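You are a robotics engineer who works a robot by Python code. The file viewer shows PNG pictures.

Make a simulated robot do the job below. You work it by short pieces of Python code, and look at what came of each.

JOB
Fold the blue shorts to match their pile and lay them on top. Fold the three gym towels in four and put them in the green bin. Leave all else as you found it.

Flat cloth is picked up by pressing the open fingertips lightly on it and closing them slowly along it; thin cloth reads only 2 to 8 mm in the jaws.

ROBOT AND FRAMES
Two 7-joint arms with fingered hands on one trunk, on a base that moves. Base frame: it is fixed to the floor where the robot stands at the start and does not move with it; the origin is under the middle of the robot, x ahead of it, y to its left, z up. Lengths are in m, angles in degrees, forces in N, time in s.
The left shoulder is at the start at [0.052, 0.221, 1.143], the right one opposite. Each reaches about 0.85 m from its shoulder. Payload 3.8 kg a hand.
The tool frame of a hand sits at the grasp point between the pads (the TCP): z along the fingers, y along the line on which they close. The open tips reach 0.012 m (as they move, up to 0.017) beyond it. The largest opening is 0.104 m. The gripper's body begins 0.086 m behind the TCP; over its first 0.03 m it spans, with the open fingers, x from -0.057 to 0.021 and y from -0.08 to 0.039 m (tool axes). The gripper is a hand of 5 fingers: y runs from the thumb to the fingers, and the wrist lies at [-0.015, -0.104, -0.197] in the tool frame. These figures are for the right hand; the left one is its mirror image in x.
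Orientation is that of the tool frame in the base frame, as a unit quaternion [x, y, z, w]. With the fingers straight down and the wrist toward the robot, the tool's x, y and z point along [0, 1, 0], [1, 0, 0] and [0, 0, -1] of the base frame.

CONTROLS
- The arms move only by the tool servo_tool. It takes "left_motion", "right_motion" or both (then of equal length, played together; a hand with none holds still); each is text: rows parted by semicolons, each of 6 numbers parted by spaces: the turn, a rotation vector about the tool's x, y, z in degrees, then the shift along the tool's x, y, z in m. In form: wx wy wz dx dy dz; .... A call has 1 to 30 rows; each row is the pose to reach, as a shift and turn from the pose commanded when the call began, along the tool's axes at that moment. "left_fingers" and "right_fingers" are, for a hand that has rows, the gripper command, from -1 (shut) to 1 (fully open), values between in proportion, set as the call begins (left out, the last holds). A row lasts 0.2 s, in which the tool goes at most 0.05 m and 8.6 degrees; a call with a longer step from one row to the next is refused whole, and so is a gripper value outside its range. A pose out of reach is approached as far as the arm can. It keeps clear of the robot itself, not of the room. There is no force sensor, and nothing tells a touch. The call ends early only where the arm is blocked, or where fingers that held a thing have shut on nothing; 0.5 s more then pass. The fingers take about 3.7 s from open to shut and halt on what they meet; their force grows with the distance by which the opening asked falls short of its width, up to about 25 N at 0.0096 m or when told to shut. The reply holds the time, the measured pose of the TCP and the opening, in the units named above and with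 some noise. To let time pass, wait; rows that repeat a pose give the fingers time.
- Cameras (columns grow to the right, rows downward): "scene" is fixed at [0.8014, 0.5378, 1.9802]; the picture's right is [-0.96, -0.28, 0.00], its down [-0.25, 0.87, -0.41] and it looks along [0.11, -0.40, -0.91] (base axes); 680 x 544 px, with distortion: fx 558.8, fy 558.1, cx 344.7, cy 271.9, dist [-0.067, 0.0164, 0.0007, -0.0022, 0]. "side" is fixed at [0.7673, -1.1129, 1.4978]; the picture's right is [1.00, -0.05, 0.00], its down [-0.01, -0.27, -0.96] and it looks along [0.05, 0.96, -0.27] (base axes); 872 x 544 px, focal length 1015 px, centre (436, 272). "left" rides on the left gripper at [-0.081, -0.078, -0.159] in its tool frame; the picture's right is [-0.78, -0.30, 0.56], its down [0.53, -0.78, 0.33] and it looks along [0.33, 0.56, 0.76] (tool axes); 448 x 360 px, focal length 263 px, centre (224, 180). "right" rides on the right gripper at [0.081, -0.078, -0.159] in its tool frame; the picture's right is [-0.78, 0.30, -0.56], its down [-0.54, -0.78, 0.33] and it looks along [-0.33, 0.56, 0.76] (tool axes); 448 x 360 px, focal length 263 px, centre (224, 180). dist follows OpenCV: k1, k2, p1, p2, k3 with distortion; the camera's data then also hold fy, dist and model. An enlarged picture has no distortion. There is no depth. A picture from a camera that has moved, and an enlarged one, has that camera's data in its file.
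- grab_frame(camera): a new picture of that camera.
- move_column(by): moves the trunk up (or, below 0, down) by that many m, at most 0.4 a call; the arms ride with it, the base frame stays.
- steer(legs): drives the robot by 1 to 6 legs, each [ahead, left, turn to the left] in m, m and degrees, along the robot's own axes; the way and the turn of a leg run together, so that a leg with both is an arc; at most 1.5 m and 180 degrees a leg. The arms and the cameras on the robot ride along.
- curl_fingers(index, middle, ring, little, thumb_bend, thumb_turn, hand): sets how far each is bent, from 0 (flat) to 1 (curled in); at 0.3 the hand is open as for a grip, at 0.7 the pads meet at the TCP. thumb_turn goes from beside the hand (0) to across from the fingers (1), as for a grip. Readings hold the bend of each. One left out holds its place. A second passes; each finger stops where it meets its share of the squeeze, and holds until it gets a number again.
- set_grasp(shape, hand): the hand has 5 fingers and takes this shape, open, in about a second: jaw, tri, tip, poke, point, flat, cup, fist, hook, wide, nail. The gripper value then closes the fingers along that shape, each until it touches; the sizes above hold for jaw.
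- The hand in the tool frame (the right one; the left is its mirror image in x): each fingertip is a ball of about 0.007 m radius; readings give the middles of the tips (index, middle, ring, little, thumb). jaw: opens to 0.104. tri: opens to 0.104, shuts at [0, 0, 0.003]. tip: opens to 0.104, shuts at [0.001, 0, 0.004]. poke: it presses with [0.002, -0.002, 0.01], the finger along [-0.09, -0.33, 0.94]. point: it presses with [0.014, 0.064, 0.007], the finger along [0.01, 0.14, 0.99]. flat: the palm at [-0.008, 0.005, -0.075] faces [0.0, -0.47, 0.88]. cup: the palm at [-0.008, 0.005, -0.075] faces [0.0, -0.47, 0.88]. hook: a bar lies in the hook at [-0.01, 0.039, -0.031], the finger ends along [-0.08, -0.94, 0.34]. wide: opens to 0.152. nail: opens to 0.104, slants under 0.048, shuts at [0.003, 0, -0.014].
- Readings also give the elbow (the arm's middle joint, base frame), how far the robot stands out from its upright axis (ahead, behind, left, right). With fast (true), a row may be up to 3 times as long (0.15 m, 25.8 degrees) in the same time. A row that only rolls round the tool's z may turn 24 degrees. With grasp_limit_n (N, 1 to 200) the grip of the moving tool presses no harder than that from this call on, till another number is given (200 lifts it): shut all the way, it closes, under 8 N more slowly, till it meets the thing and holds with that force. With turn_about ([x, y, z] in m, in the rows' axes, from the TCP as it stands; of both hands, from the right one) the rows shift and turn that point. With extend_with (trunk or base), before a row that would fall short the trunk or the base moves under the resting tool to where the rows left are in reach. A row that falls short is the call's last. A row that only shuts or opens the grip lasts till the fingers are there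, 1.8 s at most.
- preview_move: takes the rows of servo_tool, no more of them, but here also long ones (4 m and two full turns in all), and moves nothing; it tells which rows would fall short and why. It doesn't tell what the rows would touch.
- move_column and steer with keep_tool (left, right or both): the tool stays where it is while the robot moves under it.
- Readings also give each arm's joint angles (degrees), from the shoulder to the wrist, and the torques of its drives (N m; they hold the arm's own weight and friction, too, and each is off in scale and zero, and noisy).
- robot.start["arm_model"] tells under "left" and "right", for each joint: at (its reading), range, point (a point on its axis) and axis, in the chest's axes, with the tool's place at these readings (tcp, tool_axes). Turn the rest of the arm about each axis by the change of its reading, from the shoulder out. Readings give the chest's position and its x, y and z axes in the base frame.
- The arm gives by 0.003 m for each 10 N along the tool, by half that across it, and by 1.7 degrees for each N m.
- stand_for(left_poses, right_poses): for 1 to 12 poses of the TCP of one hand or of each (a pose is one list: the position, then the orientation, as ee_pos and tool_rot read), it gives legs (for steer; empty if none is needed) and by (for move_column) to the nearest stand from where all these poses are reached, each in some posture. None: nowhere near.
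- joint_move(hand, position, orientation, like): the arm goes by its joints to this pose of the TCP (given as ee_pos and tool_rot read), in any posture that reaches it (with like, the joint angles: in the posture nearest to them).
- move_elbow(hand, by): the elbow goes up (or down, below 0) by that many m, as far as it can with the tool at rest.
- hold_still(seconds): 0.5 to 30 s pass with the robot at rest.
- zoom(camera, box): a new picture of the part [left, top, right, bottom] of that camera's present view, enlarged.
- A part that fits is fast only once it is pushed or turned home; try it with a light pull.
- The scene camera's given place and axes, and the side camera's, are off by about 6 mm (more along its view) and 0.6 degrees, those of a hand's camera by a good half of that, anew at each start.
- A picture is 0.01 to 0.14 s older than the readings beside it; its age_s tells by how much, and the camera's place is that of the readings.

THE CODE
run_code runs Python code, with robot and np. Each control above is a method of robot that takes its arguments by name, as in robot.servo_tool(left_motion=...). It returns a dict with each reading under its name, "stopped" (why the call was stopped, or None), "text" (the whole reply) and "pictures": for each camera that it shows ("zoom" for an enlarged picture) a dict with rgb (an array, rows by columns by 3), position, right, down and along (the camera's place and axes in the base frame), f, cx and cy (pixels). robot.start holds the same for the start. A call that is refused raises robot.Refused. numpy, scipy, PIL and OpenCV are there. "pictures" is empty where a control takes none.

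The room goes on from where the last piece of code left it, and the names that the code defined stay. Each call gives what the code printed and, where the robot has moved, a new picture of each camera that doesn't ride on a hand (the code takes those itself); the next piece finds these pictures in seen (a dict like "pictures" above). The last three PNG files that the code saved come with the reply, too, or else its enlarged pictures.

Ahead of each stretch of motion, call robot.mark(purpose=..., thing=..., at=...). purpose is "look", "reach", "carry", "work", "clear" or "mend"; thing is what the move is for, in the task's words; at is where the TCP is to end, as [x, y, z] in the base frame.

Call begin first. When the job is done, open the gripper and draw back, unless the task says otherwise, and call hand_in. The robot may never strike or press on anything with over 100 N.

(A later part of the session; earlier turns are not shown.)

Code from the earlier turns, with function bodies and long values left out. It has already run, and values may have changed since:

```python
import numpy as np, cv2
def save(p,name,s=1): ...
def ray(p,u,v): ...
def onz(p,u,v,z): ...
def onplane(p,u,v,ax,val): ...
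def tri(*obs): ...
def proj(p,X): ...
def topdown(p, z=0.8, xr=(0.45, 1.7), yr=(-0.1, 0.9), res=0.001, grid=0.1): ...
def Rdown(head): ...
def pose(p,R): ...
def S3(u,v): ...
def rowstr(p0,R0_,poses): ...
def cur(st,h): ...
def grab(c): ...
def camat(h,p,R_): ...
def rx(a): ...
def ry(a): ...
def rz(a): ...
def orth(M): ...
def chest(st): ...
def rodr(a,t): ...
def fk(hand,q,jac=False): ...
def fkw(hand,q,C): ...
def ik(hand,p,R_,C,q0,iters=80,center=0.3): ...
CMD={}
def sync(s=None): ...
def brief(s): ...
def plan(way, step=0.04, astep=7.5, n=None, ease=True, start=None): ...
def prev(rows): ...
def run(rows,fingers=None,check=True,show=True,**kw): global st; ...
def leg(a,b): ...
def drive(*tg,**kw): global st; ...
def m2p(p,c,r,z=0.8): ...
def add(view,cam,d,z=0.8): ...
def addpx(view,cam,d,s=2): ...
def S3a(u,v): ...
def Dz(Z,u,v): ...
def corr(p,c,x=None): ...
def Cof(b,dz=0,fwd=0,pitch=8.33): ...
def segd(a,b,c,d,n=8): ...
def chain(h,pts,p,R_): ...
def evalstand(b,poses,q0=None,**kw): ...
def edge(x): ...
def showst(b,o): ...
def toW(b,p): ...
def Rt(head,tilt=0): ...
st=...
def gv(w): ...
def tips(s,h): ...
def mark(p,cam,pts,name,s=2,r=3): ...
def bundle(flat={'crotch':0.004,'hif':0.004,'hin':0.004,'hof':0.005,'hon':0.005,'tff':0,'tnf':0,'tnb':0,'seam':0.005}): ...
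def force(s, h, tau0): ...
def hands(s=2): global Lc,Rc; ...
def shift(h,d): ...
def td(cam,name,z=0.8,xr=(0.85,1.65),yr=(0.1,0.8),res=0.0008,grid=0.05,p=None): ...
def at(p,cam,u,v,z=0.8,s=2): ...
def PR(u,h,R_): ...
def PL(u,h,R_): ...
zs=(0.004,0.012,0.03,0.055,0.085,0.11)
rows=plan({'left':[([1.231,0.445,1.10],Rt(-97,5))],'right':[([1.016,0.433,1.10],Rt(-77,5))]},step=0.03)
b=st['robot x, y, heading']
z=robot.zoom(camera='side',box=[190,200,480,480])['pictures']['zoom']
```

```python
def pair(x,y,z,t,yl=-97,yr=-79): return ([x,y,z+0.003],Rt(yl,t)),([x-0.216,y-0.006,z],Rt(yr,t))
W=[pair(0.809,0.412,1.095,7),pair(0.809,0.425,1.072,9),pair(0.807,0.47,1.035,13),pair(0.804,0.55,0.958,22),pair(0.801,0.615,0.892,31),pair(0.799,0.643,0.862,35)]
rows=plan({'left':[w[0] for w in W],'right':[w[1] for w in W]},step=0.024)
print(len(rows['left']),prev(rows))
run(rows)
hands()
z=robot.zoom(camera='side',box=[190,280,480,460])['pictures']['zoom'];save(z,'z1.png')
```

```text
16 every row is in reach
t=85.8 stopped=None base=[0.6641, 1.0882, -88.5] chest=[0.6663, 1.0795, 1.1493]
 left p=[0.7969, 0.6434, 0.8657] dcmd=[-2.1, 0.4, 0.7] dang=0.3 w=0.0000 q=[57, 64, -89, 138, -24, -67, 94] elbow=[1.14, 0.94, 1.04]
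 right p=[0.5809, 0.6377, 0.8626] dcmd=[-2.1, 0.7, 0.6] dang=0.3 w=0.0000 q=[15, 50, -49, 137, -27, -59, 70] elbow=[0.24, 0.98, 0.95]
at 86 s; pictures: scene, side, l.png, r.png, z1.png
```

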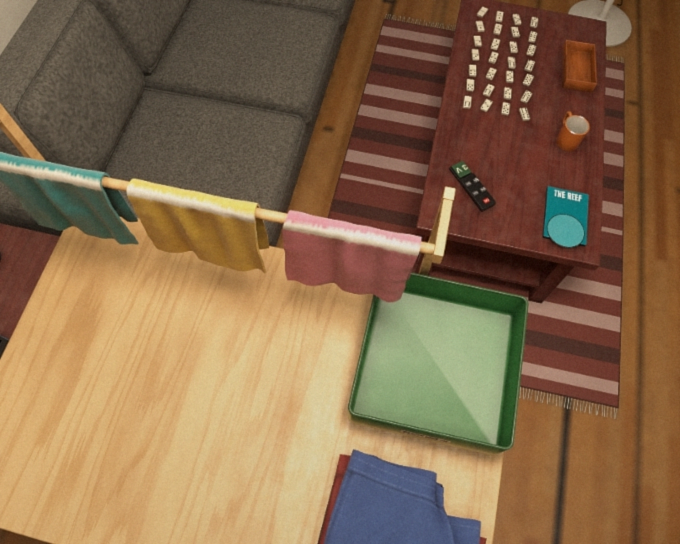

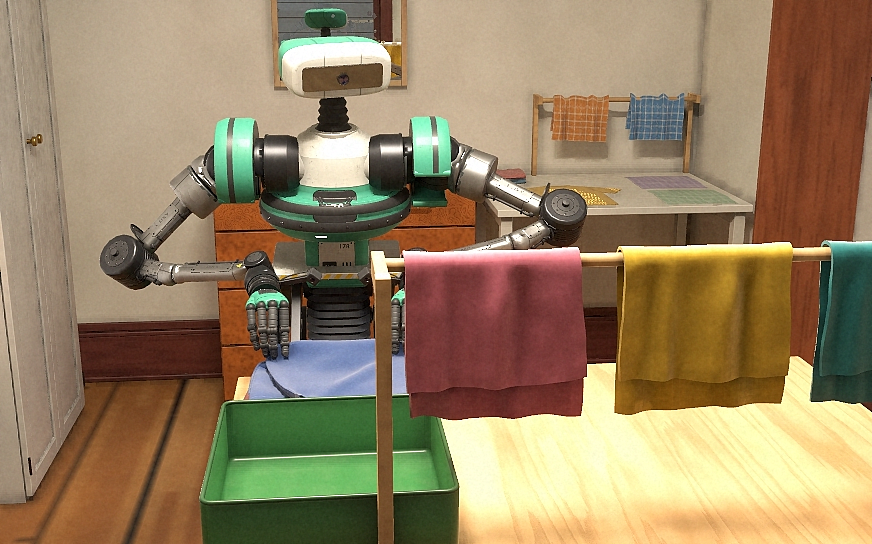

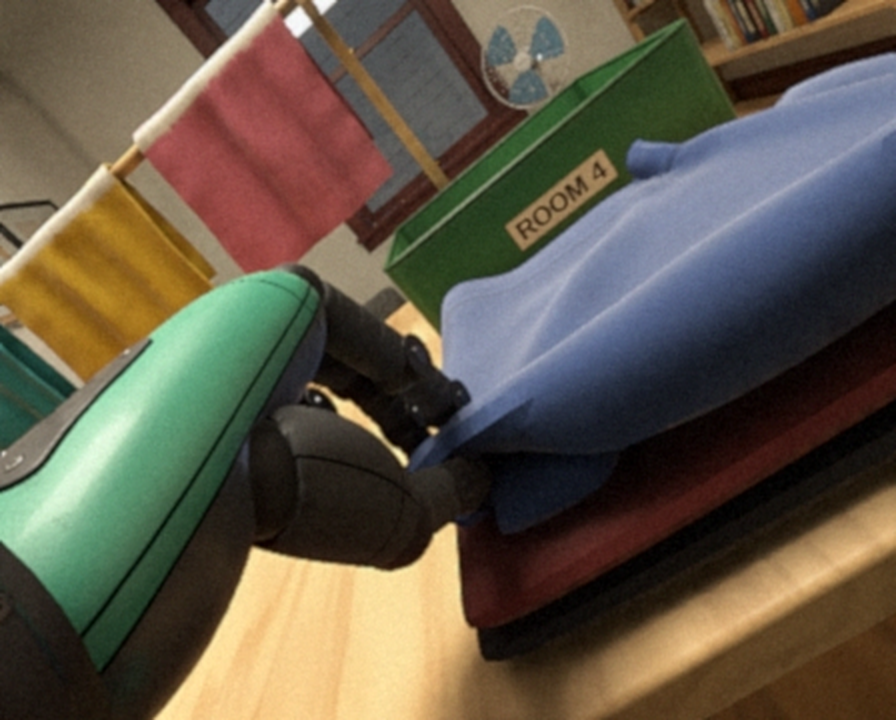

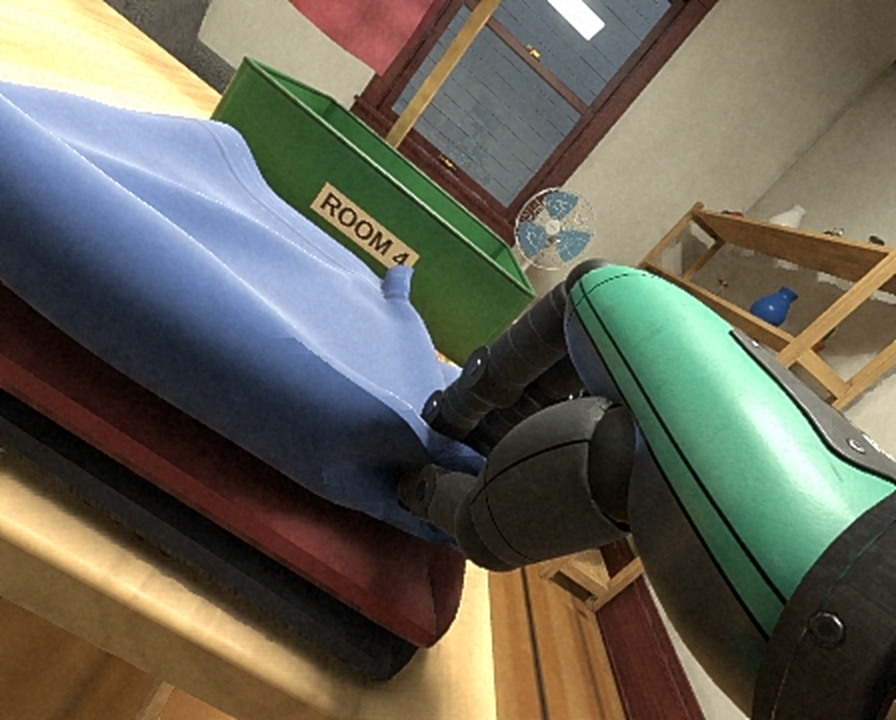

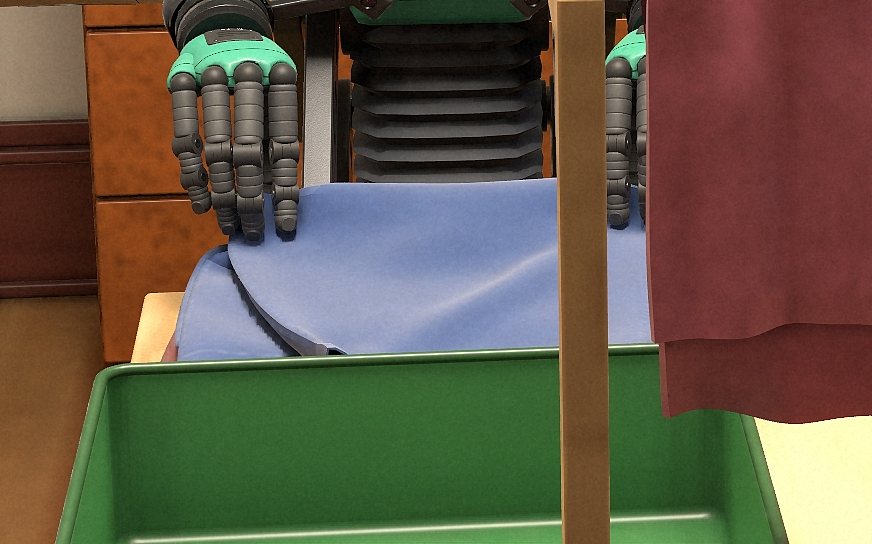

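```python
z=robot.zoom(camera='scene',box=[300,400,520,544])['pictures']['zoom']
td('scene','t1.png',z=0.826,xr=(0.48,0.92),yr=(0.33,0.62),res=0.0004,p=z)
print('pile corner',at(Lc,'left',470,622,0.818),at(Rc,'right',430,642,0.818))
```

```text
pile corner [0.828  0.6605 0.818 ] [0.5435 0.6637 0.818 ]
at 86 s; pictures: t1.png
```

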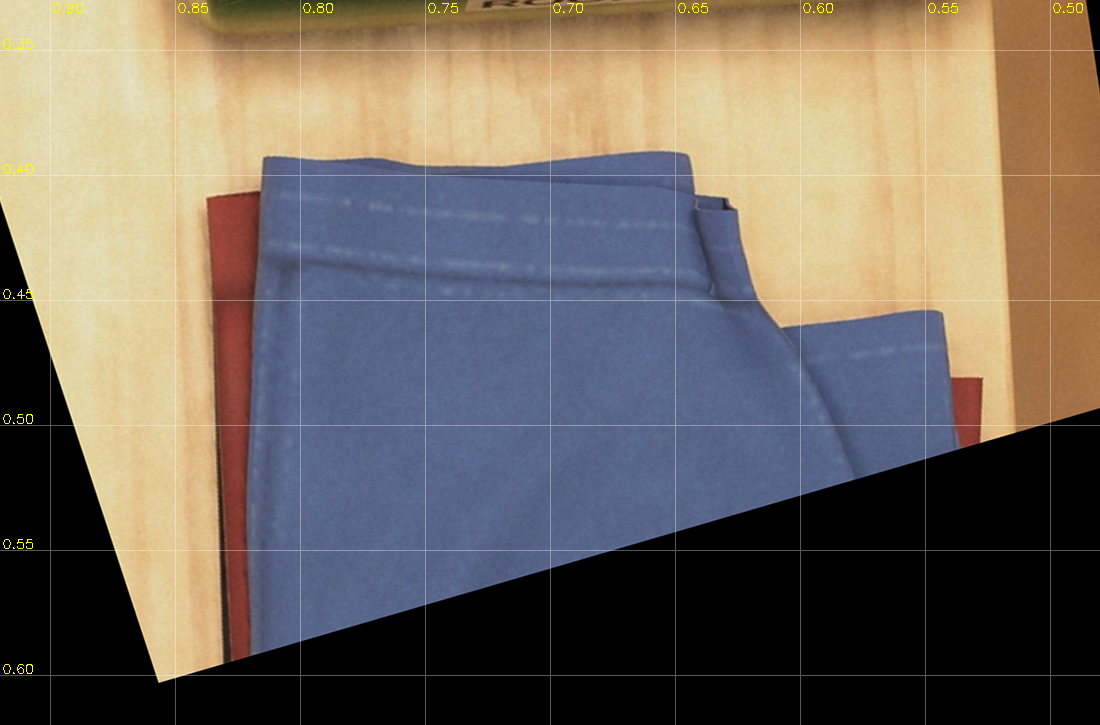

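```python
W=[pair(0.803,0.652,0.856,33)]
rows=plan({'left':[w[0] for w in W],'right':[w[1] for w in W]},n=2)
run(rows,show=False)
robot.mark(purpose='clear',thing='blue shorts',at=[0.81,0.68,0.97])
W=[pair(0.803,0.654,0.857,31),pair(0.803,0.657,0.858,29),pair(0.803,0.661,0.859,27),pair(0.803,0.666,0.860,25),pair(0.804,0.675,0.862,22),pair(0.805,0.686,0.867,18),pair(0.806,0.696,0.878,14),pair(0.808,0.702,0.90,11),pair(0.812,0.70,0.935,9),pair(0.818,0.69,0.97,9),pair(0.822,0.68,0.99,9)]
rows={'left':[(np.array(w[0][0]),w[0][1]) for w in W],'right':[(np.array(w[1][0]),w[1][1]) for w in W]}
run(rows,fingers={'left':gv(0.045),'right':gv(0.045)})
hands()
z=robot.zoom(camera='side',box=[190,280,480,460])['pictures']['zoom'];save(z,'z1.png')
```

```text
Traceback (most recent call last):
  File "code43", line 8, in <module>
    run(rows,fingers={'left':gv(0.045),'right':gv(0.045)})
    ~~~^^^^^^^^^^^^^^^^^^^^^^^^^^^^^^^^^^^^^^^^^^^^^^^^^^^
  File "code12", line 51, in run
    if 'short' in t: raise RuntimeError('preview: '+t)
                     ^^^^^^^^^^^^^^^^^^^^^^^^^^^^^^^^^
RuntimeError: preview: left hand would fall short: row 6, 7, 8, 9, 10, 11 (row 6: joint 4 at its end (1 is at the shoulder); short by 0.014 m and 4.0 degrees; the last pose is in reach with the trunk moved by 0.05 m; with extend_with the robot looks for a place from which the rows are in reach) | right hand would fall short: row 7, 8, 9, 10, 11 (row 7: joint 4 at its end (1 is at the shoulder); short by 0.014 m and 3.0 degrees; another posture of the arm reaches the last pose; with extend_with the robot looks for a place from which the rows are in reach)
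at 87 s; pictures: scene, side
```

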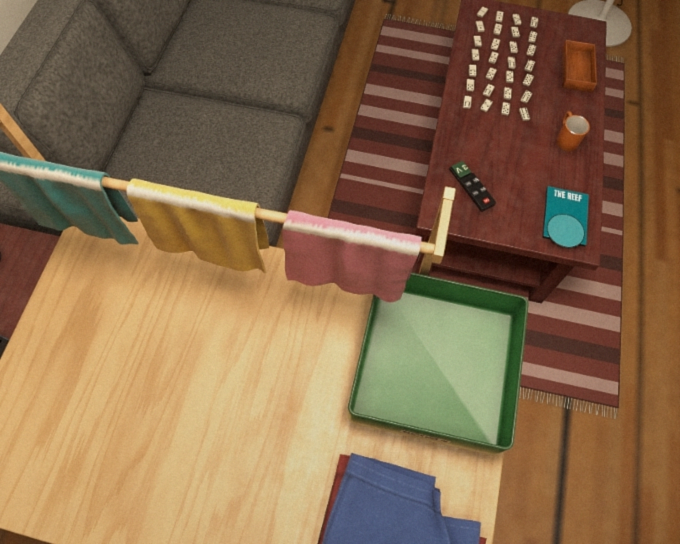

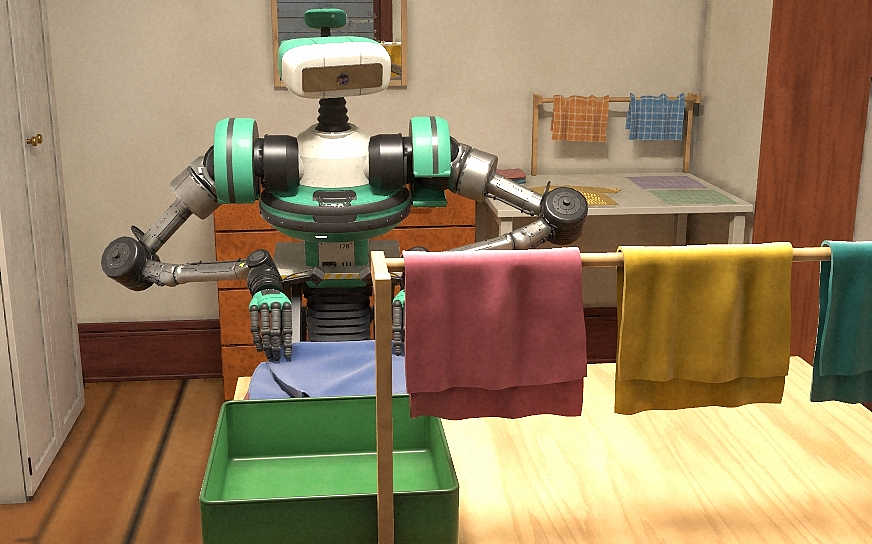

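```python
W=[pair(0.803,0.653,0.857,31),pair(0.803,0.655,0.858,29),pair(0.803,0.657,0.859,26),pair(0.803,0.660,0.860,23),pair(0.803,0.663,0.862,19),pair(0.804,0.667,0.865,15),pair(0.804,0.670,0.870,11),pair(0.805,0.672,0.882,7),pair(0.806,0.668,0.905,4),pair(0.808,0.655,0.935,3),pair(0.812,0.632,0.965,4),pair(0.816,0.61,0.99,6),pair(0.818,0.60,1.0,7)]
rows={'left':[(np.array(w[0][0]),w[0][1]) for w in W],'right':[(np.array(w[1][0]),w[1][1]) for w in W]}
run(rows,fingers={'left':gv(0.06),'right':gv(0.06)})
hands()
z=robot.zoom(camera='side',box=[190,280,480,460])['pictures']['zoom'];save(z,'z1.png')
```

```text
t=90.5 stopped=None base=[0.664, 1.0882, -88.5] chest=[0.6663, 1.079, 1.1492]
 left p=[0.8166, 0.6003, 1.0022] dcmd=[-1.4, 0.3, -0.8] dang=0.3 w=0.0599 q=[86, 59, -70, 128, 54, -78, 60] elbow=[1.13, 0.88, 1.12]
 right p=[0.6003, 0.5934, 0.9993] dcmd=[-1.7, -0.6, -0.7] dang=0.4 w=0.0596 q=[54, 29, -37, 125, 30, -102, 43] elbow=[0.33, 0.82, 0.98]
at 91 s; pictures: scene, side, l.png, r.png, z1.png
```

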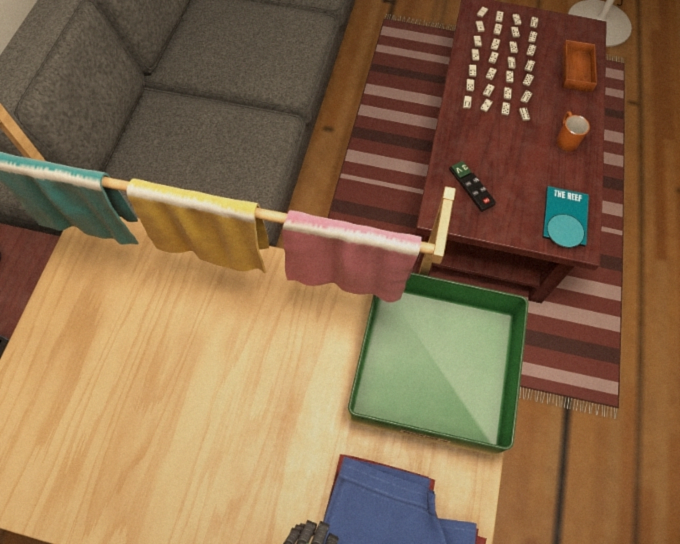

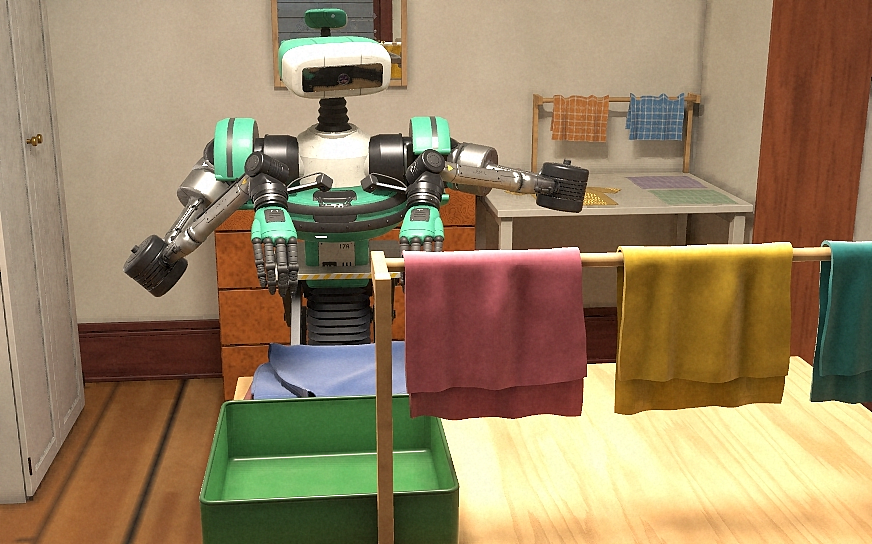

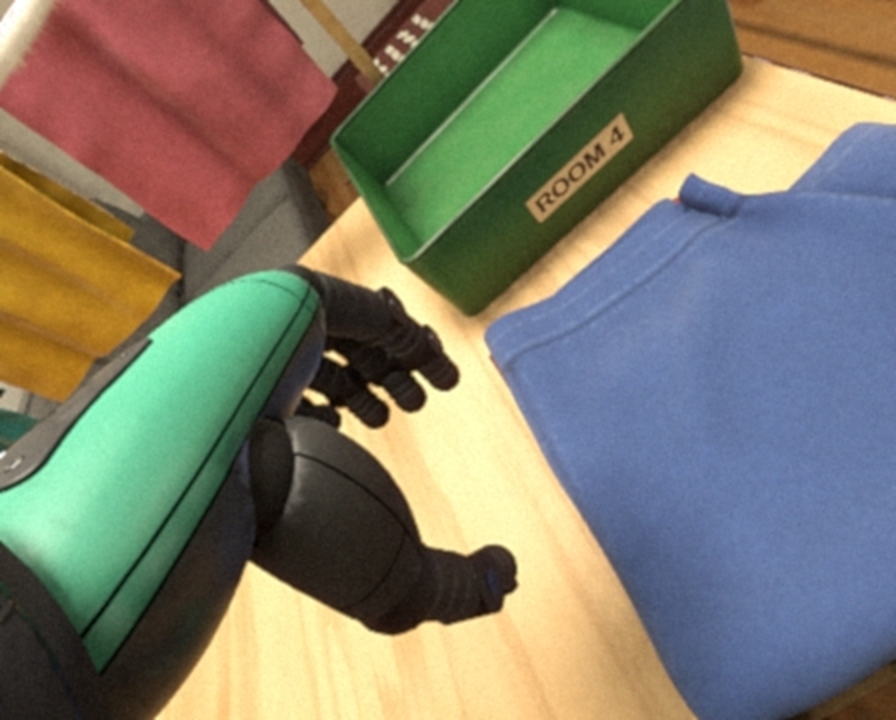

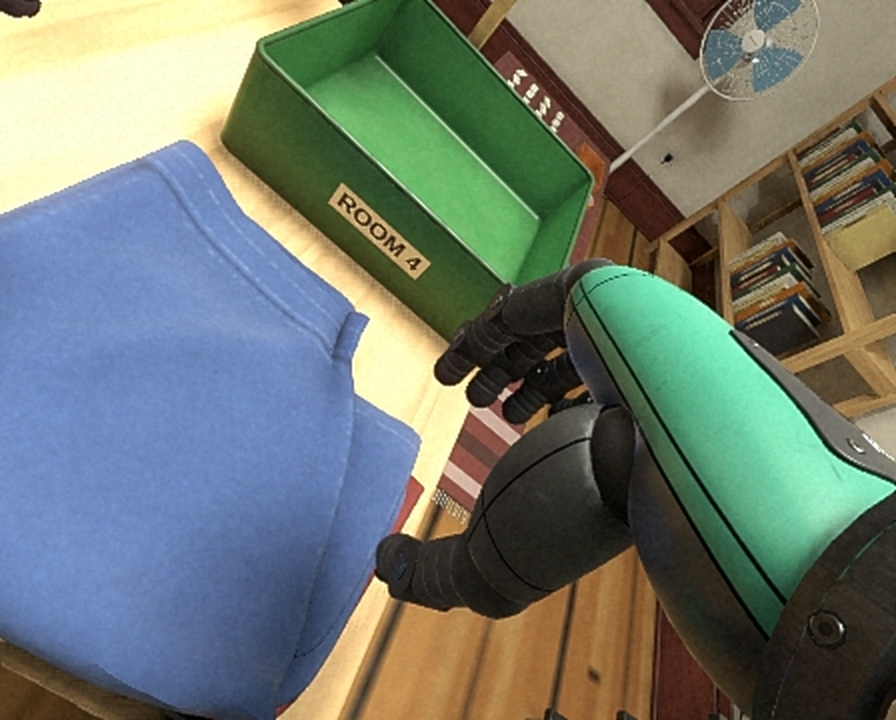

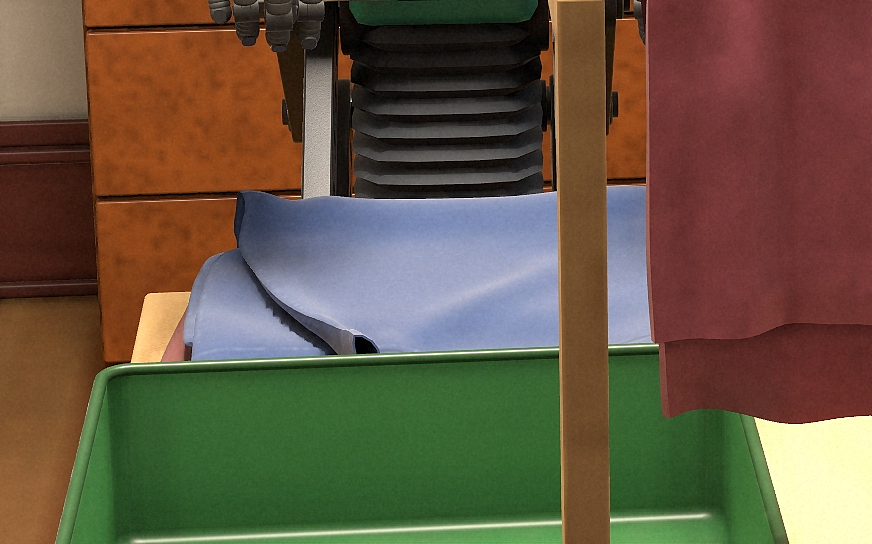

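```python
zc=corr(z,'side')
for y in(0.66,0.68): print(onplane(zc,243,192,1,y).round(3),onplane(zc,420,198,1,y).round(3),onplane(zc,640,185,1,y).round(3))
td('right','t1.png',z=0.835,xr=(0.48,0.92),yr=(0.33,0.75),res=0.0005,p=Rc)
td('left','t2.png',z=0.835,xr=(0.48,0.92),yr=(0.33,0.75),res=0.0005,p=Lc)
z=robot.zoom(camera='scene',box=[300,400,520,544])['pictures']['zoom']
td('scene','t3.png',z=0.828,xr=(0.48,0.92),yr=(0.33,0.62),res=0.0005,p=z)
```

```text
[0.562 0.66  0.87 ] [0.669 0.66  0.864] [0.804 0.66  0.87 ]
[0.559 0.68  0.862] [0.668 0.68  0.857] [0.804 0.68  0.863]
at 91 s; pictures: t1.png, t2.png, t3.png
```

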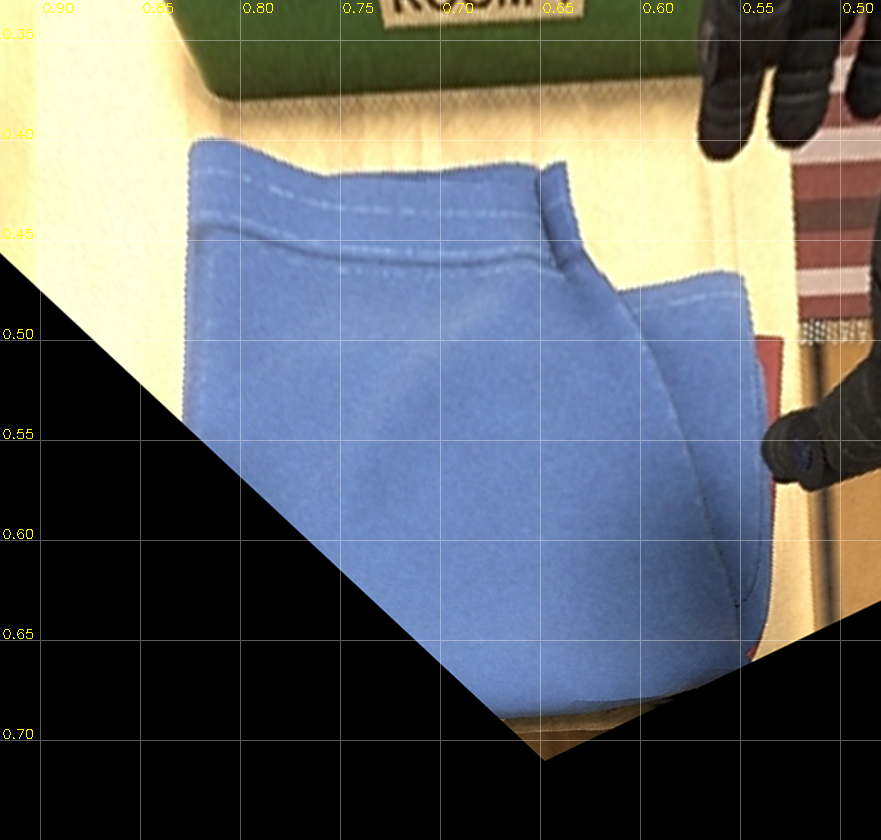

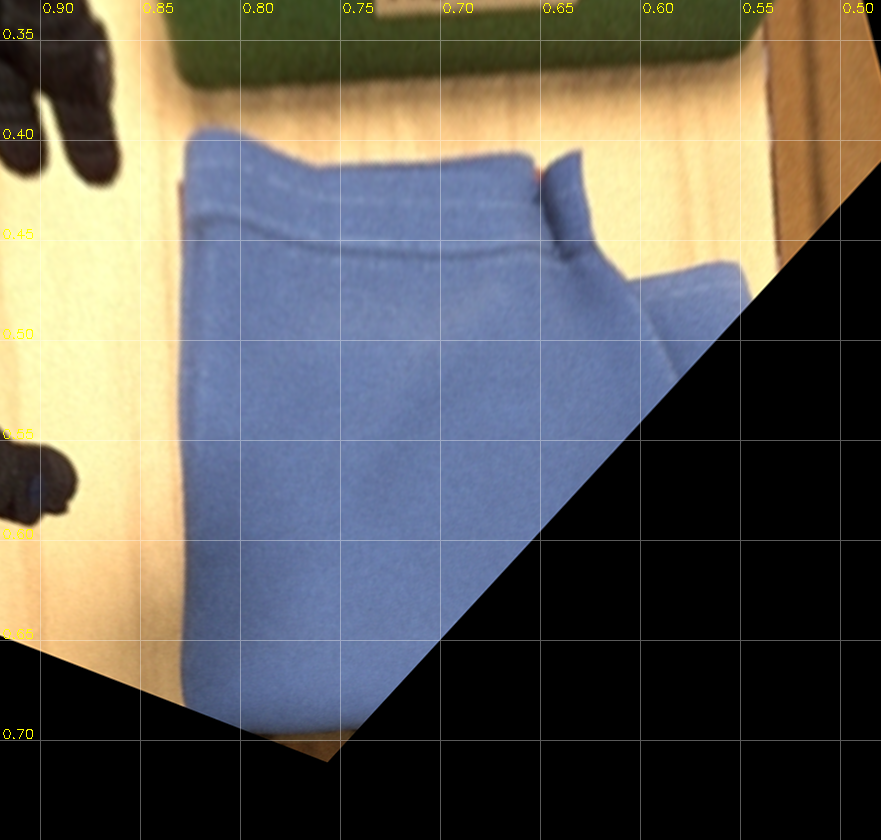

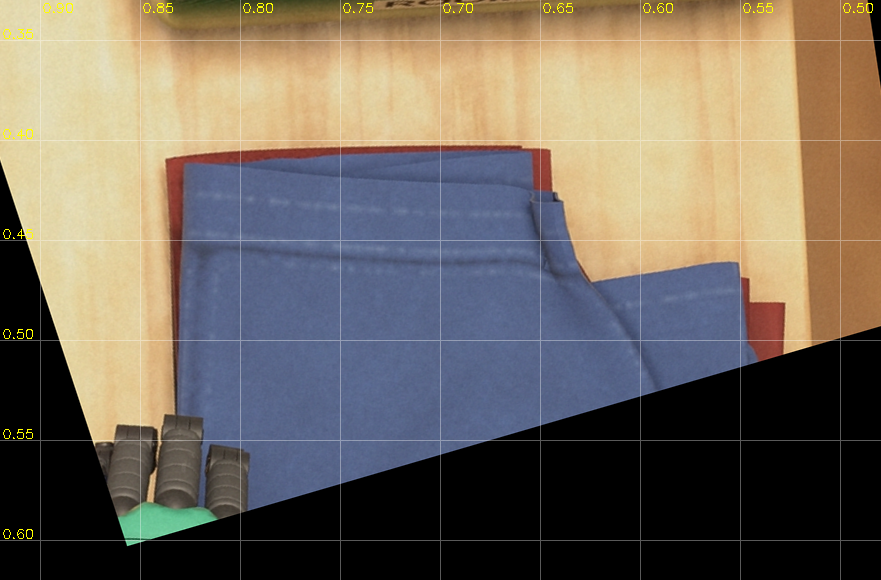

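```python
robot.mark(purpose='reach',thing='pink gym towel',at=[1.0,0.11,1.17])
drive((0.935,0.972,-90))
hands()
```

```text
t=92.7 stopped=None base=[0.9374, 0.9759, -89.8] chest=[0.9356, 0.9667, 1.1496]
 left p=[1.076, 0.4851, 1.0025] dcmd=[0.0, 0.0, 0.0] dang=0.0 w=0.0599 q=[86, 59, -70, 128, 54, -78, 60] elbow=[1.4, 0.76, 1.12]
 right p=[0.8597, 0.4828, 0.9989] dcmd=[0.0, 0.0, 0.0] dang=0.0 w=0.0596 q=[54, 29, -38, 125, 30, -102, 43] elbow=[0.59, 0.72, 0.98]
at 93 s; pictures: scene, side, l.png, r.png
```

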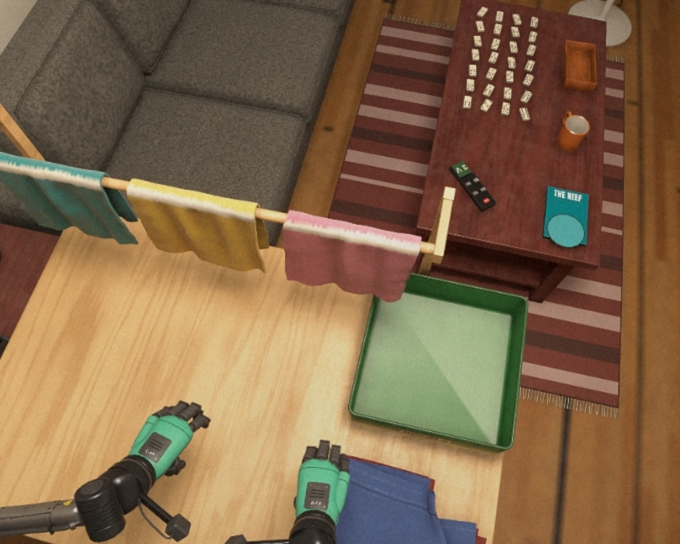

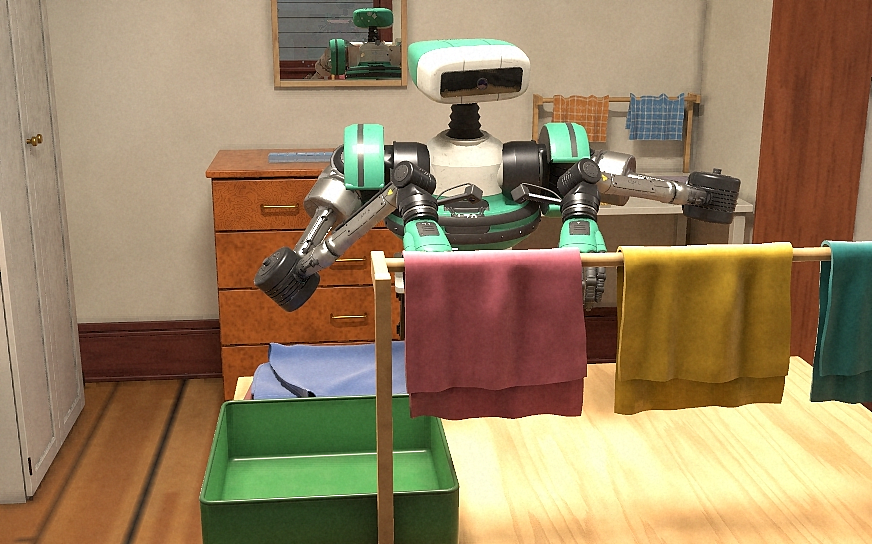

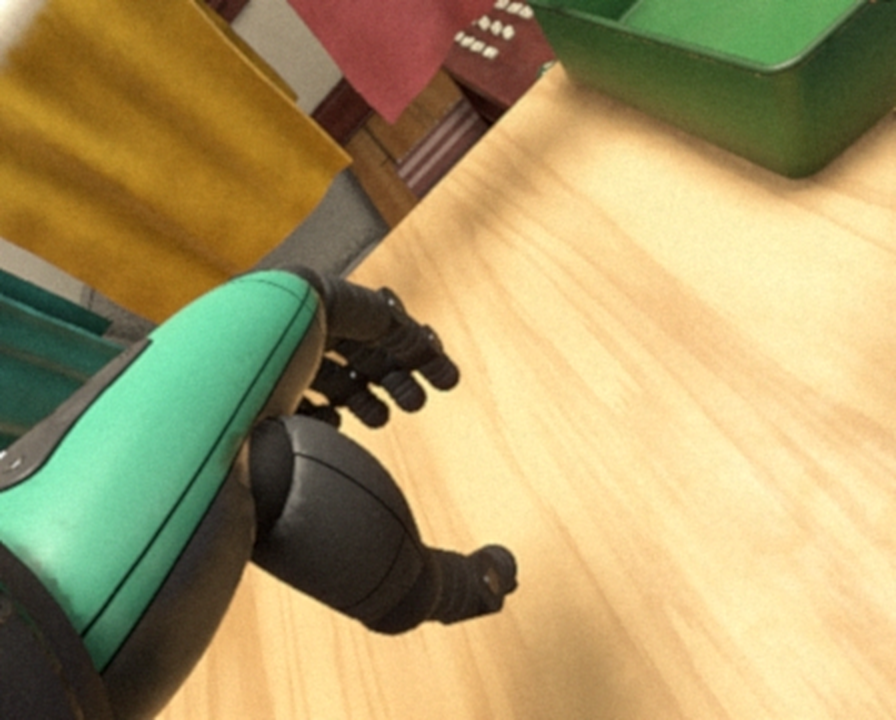

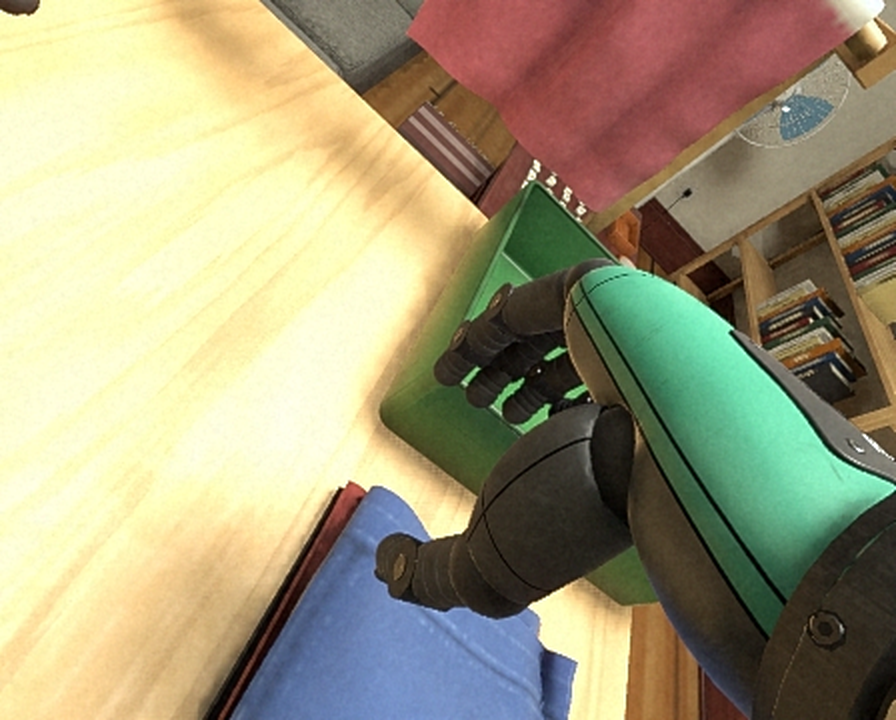

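```python
PHI=-86.9
def RH(h,head,tilt,a=9,b=6):
    s=1 if h=='right' else -1
    return Rt(head,tilt)@ry(s*a)@rz(-s*b)
def rail(x): return np.array([x,0.0976+0.054*(x-0.7718),1.169])
TH=70;APP=Rt(PHI,TH)[:,2];UPV=Rt(PHI,TH)[:,1]
XS={'left':0.991,'right':0.828}
pre={h:(rail(XS[h])-APP*0.065,RH(h,PHI,TH)) for h in XS}
mid={h:((CMD[h][0]+pre[h][0])/2+np.array([0,0.01,0.02]),RH(h,PHI,40,5,8)) for h in XS}
rows=plan({h:[mid[h],pre[h]] for h in XS})
full={h:rows[h]+[(rail(XS[h])-APP*0.03,pre[h][1]),(rail(XS[h])+APP*0.002,pre[h][1])] for h in XS}
print(len(rows['left']),prev(full))
print('cam gap',np.linalg.norm(camat('left',*pre['left'])['position']-camat('right',*pre['right'])['position']))
```

```text
11 every row is in reach
cam gap 0.06996034027465992
at 93 s; pictures: scene, side
```

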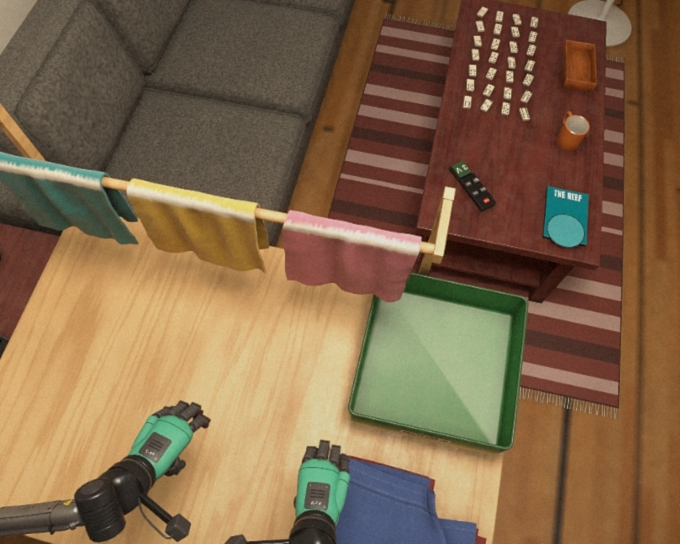

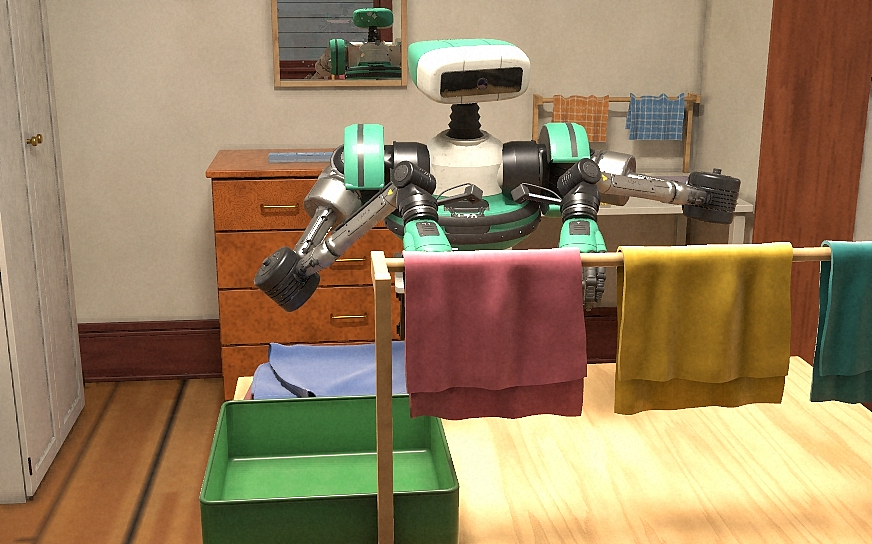

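```python
run(rows,fingers={'left':gv(0.052),'right':gv(0.052)},check=False)
Lc=grab('left');Rc=grab('right');Sc=grab('scene');Dc=grab('side')
rp=[rail(x) for x in np.arange(0.77,1.1,0.01)]
mark(Lc,'left',rp,'l.png');mark(Rc,'right',rp,'r.png')
Zs=robot.zoom(camera='scene',box=[250,170,470,346])['pictures']['zoom']
mark(Zs,'scene',rp+list(tips(st,'left'))+list(tips(st,'right')),'z1.png',s=1.5)
```

```text
t=96.1 stopped=None base=[0.9379, 0.9757, -89.8] chest=[0.9378, 0.966, 1.1493]
 left p=[0.9891, 0.1696, 1.1909] dcmd=[1.4, -0.8, -0.3] dang=0.1 w=0.0514 q=[86, 18, -66, 65, -31, -33, 90] elbow=[1.23, 0.65, 1.1]
 right p=[0.8258, 0.1618, 1.1912] dcmd=[1.1, 0.2, -0.0] dang=0.3 w=0.0518 q=[70, 14, -29, 65, 1, -12, 30] elbow=[0.66, 0.66, 1.03]
at 96 s; pictures: scene, side, l.png, r.png, z1.png
```

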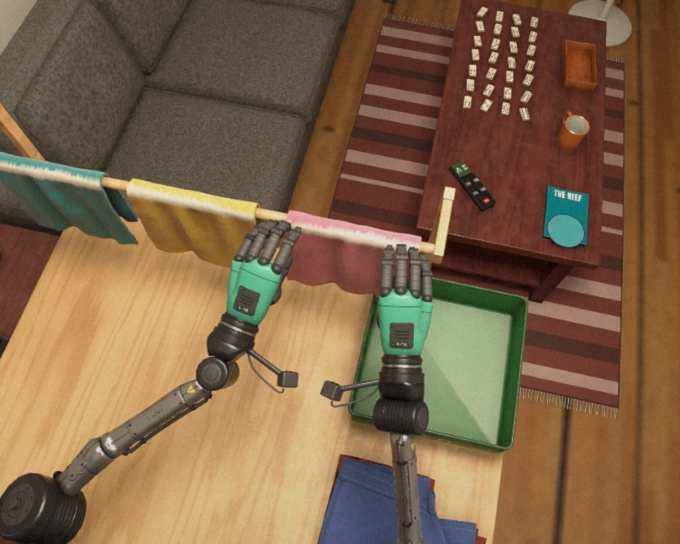

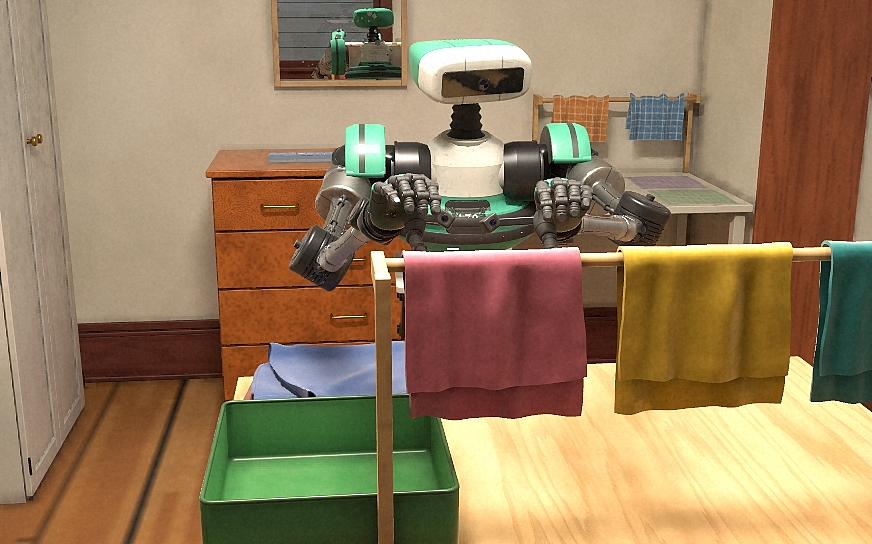

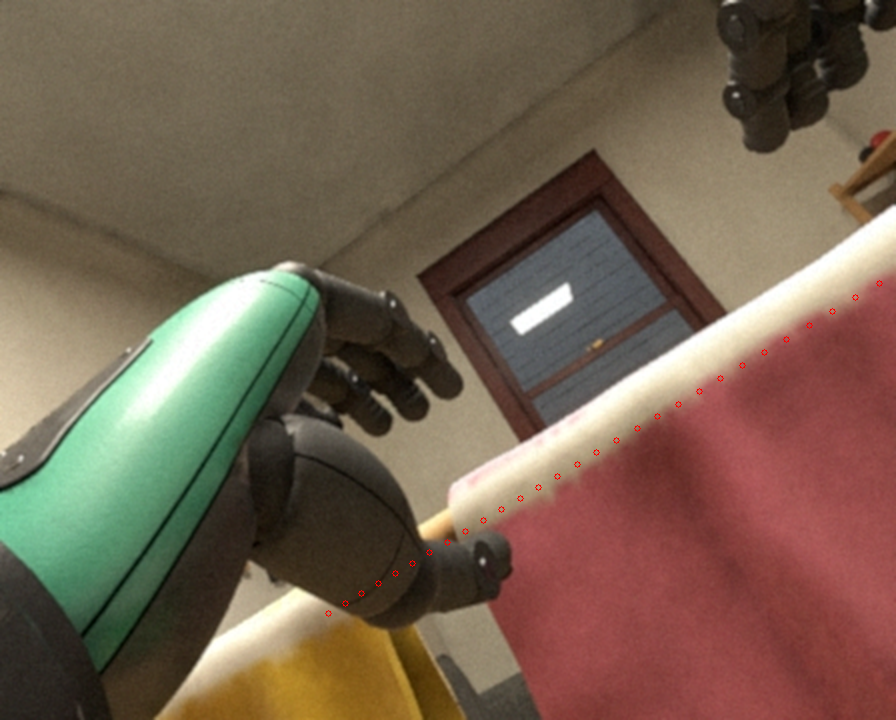

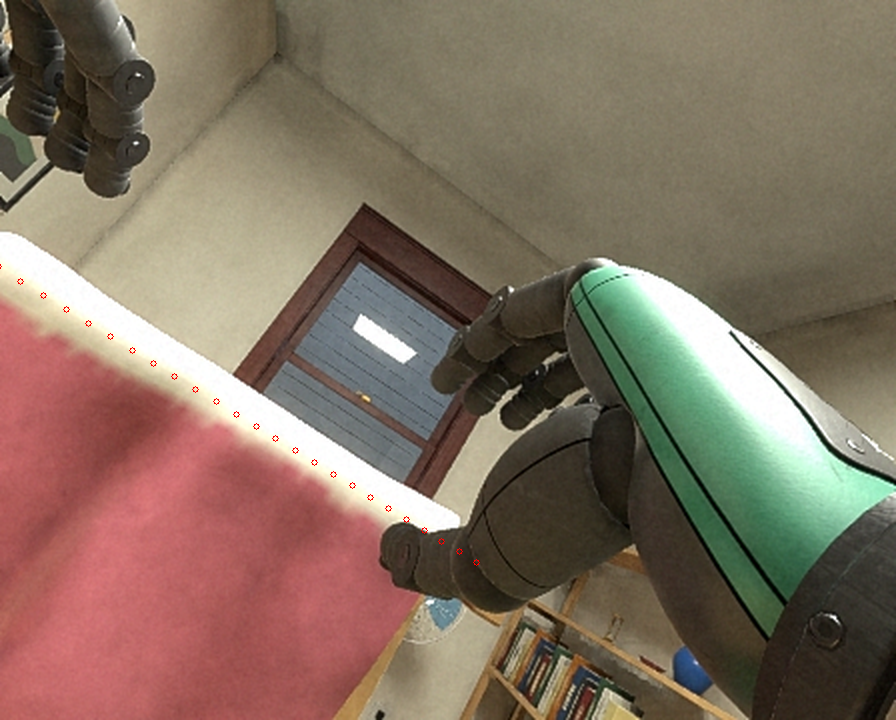

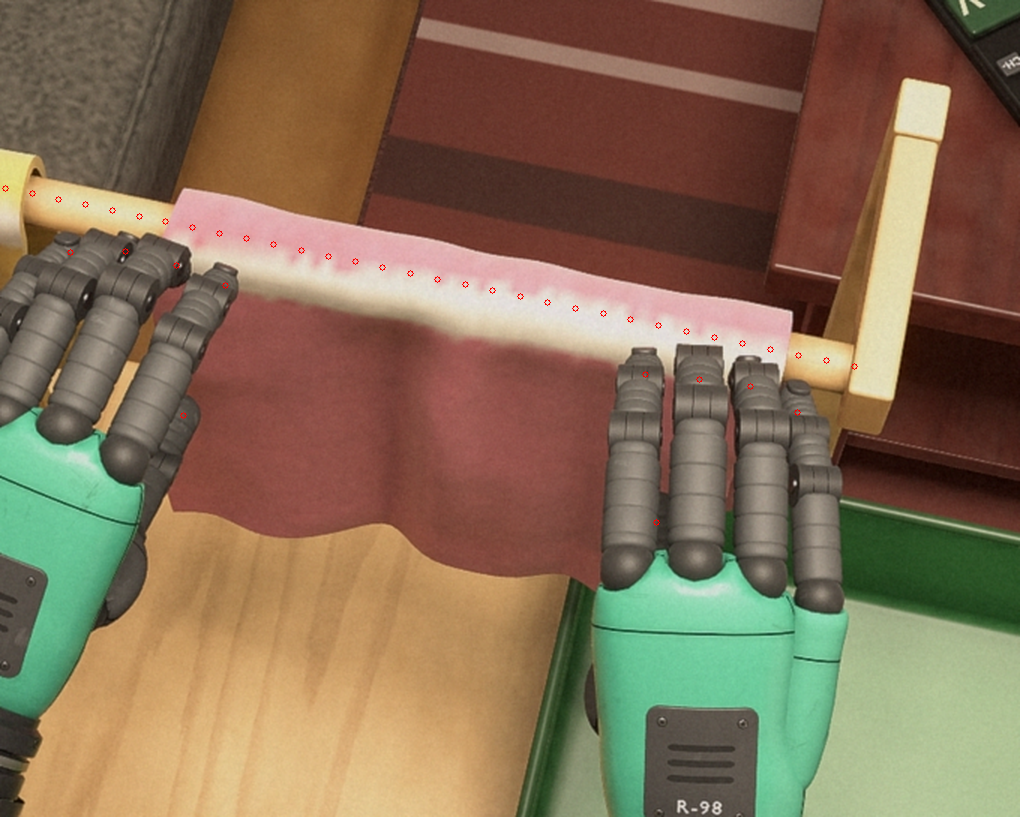

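```python
OFF={'left':np.array([0,0,0.006]),'right':np.array([0,0,0.0005])}
rows=plan({h:[(rail(XS[h])+OFF[h]-APP*0.002,pre[h][1])] for h in XS},n=4)
run(rows,show=False)
tau={h:st[h+'_joint torques'] for h in('left','right')}
robot.mark(purpose='work',thing='pink gym towel',at=[float(v) for v in rail(XS['left'])-APP*0.03])
run({h:[CMD[h]] for h in XS},fingers={'left':-1,'right':-1},check=False,grasp_limit_n=8)
for h in('left','right'): print(h,st[h+'_fingertips'],force(st,h,tau[h]))
hands();z=robot.zoom(camera='side',box=[360,170,620,430])['pictures']['zoom'];save(z,'z1.png')
```

```text
t=100.3 stopped=None base=[0.9379, 0.9757, -89.8] chest=[0.9379, 0.9666, 1.1493]
 left p=[0.9927, 0.1116, 1.1769] dcmd=[1.8, 0.3, 1.2] dang=0.3 w=0.0078 q=[91, 3, -62, 32, -60, -19, 116] elbow=[1.15, 0.64, 1.12]
 right p=[0.8292, 0.1029, 1.1747] dcmd=[1.3, 0.4, 4.5] dang=0.4 w=0.0033 q=[84, 5, -30, 31, 0, 6, 29] elbow=[0.71, 0.63, 1.1]
left [[-0.0055, 0.0126, 0.0047], [0.0118, 0.0083, 0.0065], [0.0276, 0.0052, 0.0022], [0.0418, 0.0027, -0.0113], [0.0008, -0.0238, 0.004]] [3.2 9.8 1.9]
right [[0.0069, 0.0071, 0.0058], [-0.0111, 0.0047, 0.0056], [-0.0284, 0.0036, 0.0012], [-0.0431, 0.0017, -0.0125], [-0.0003, -0.0299, 0.0043]] [-4.4 23.8  3.4]
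at 101 s; pictures: scene, side, l.png, r.png, z1.png
```

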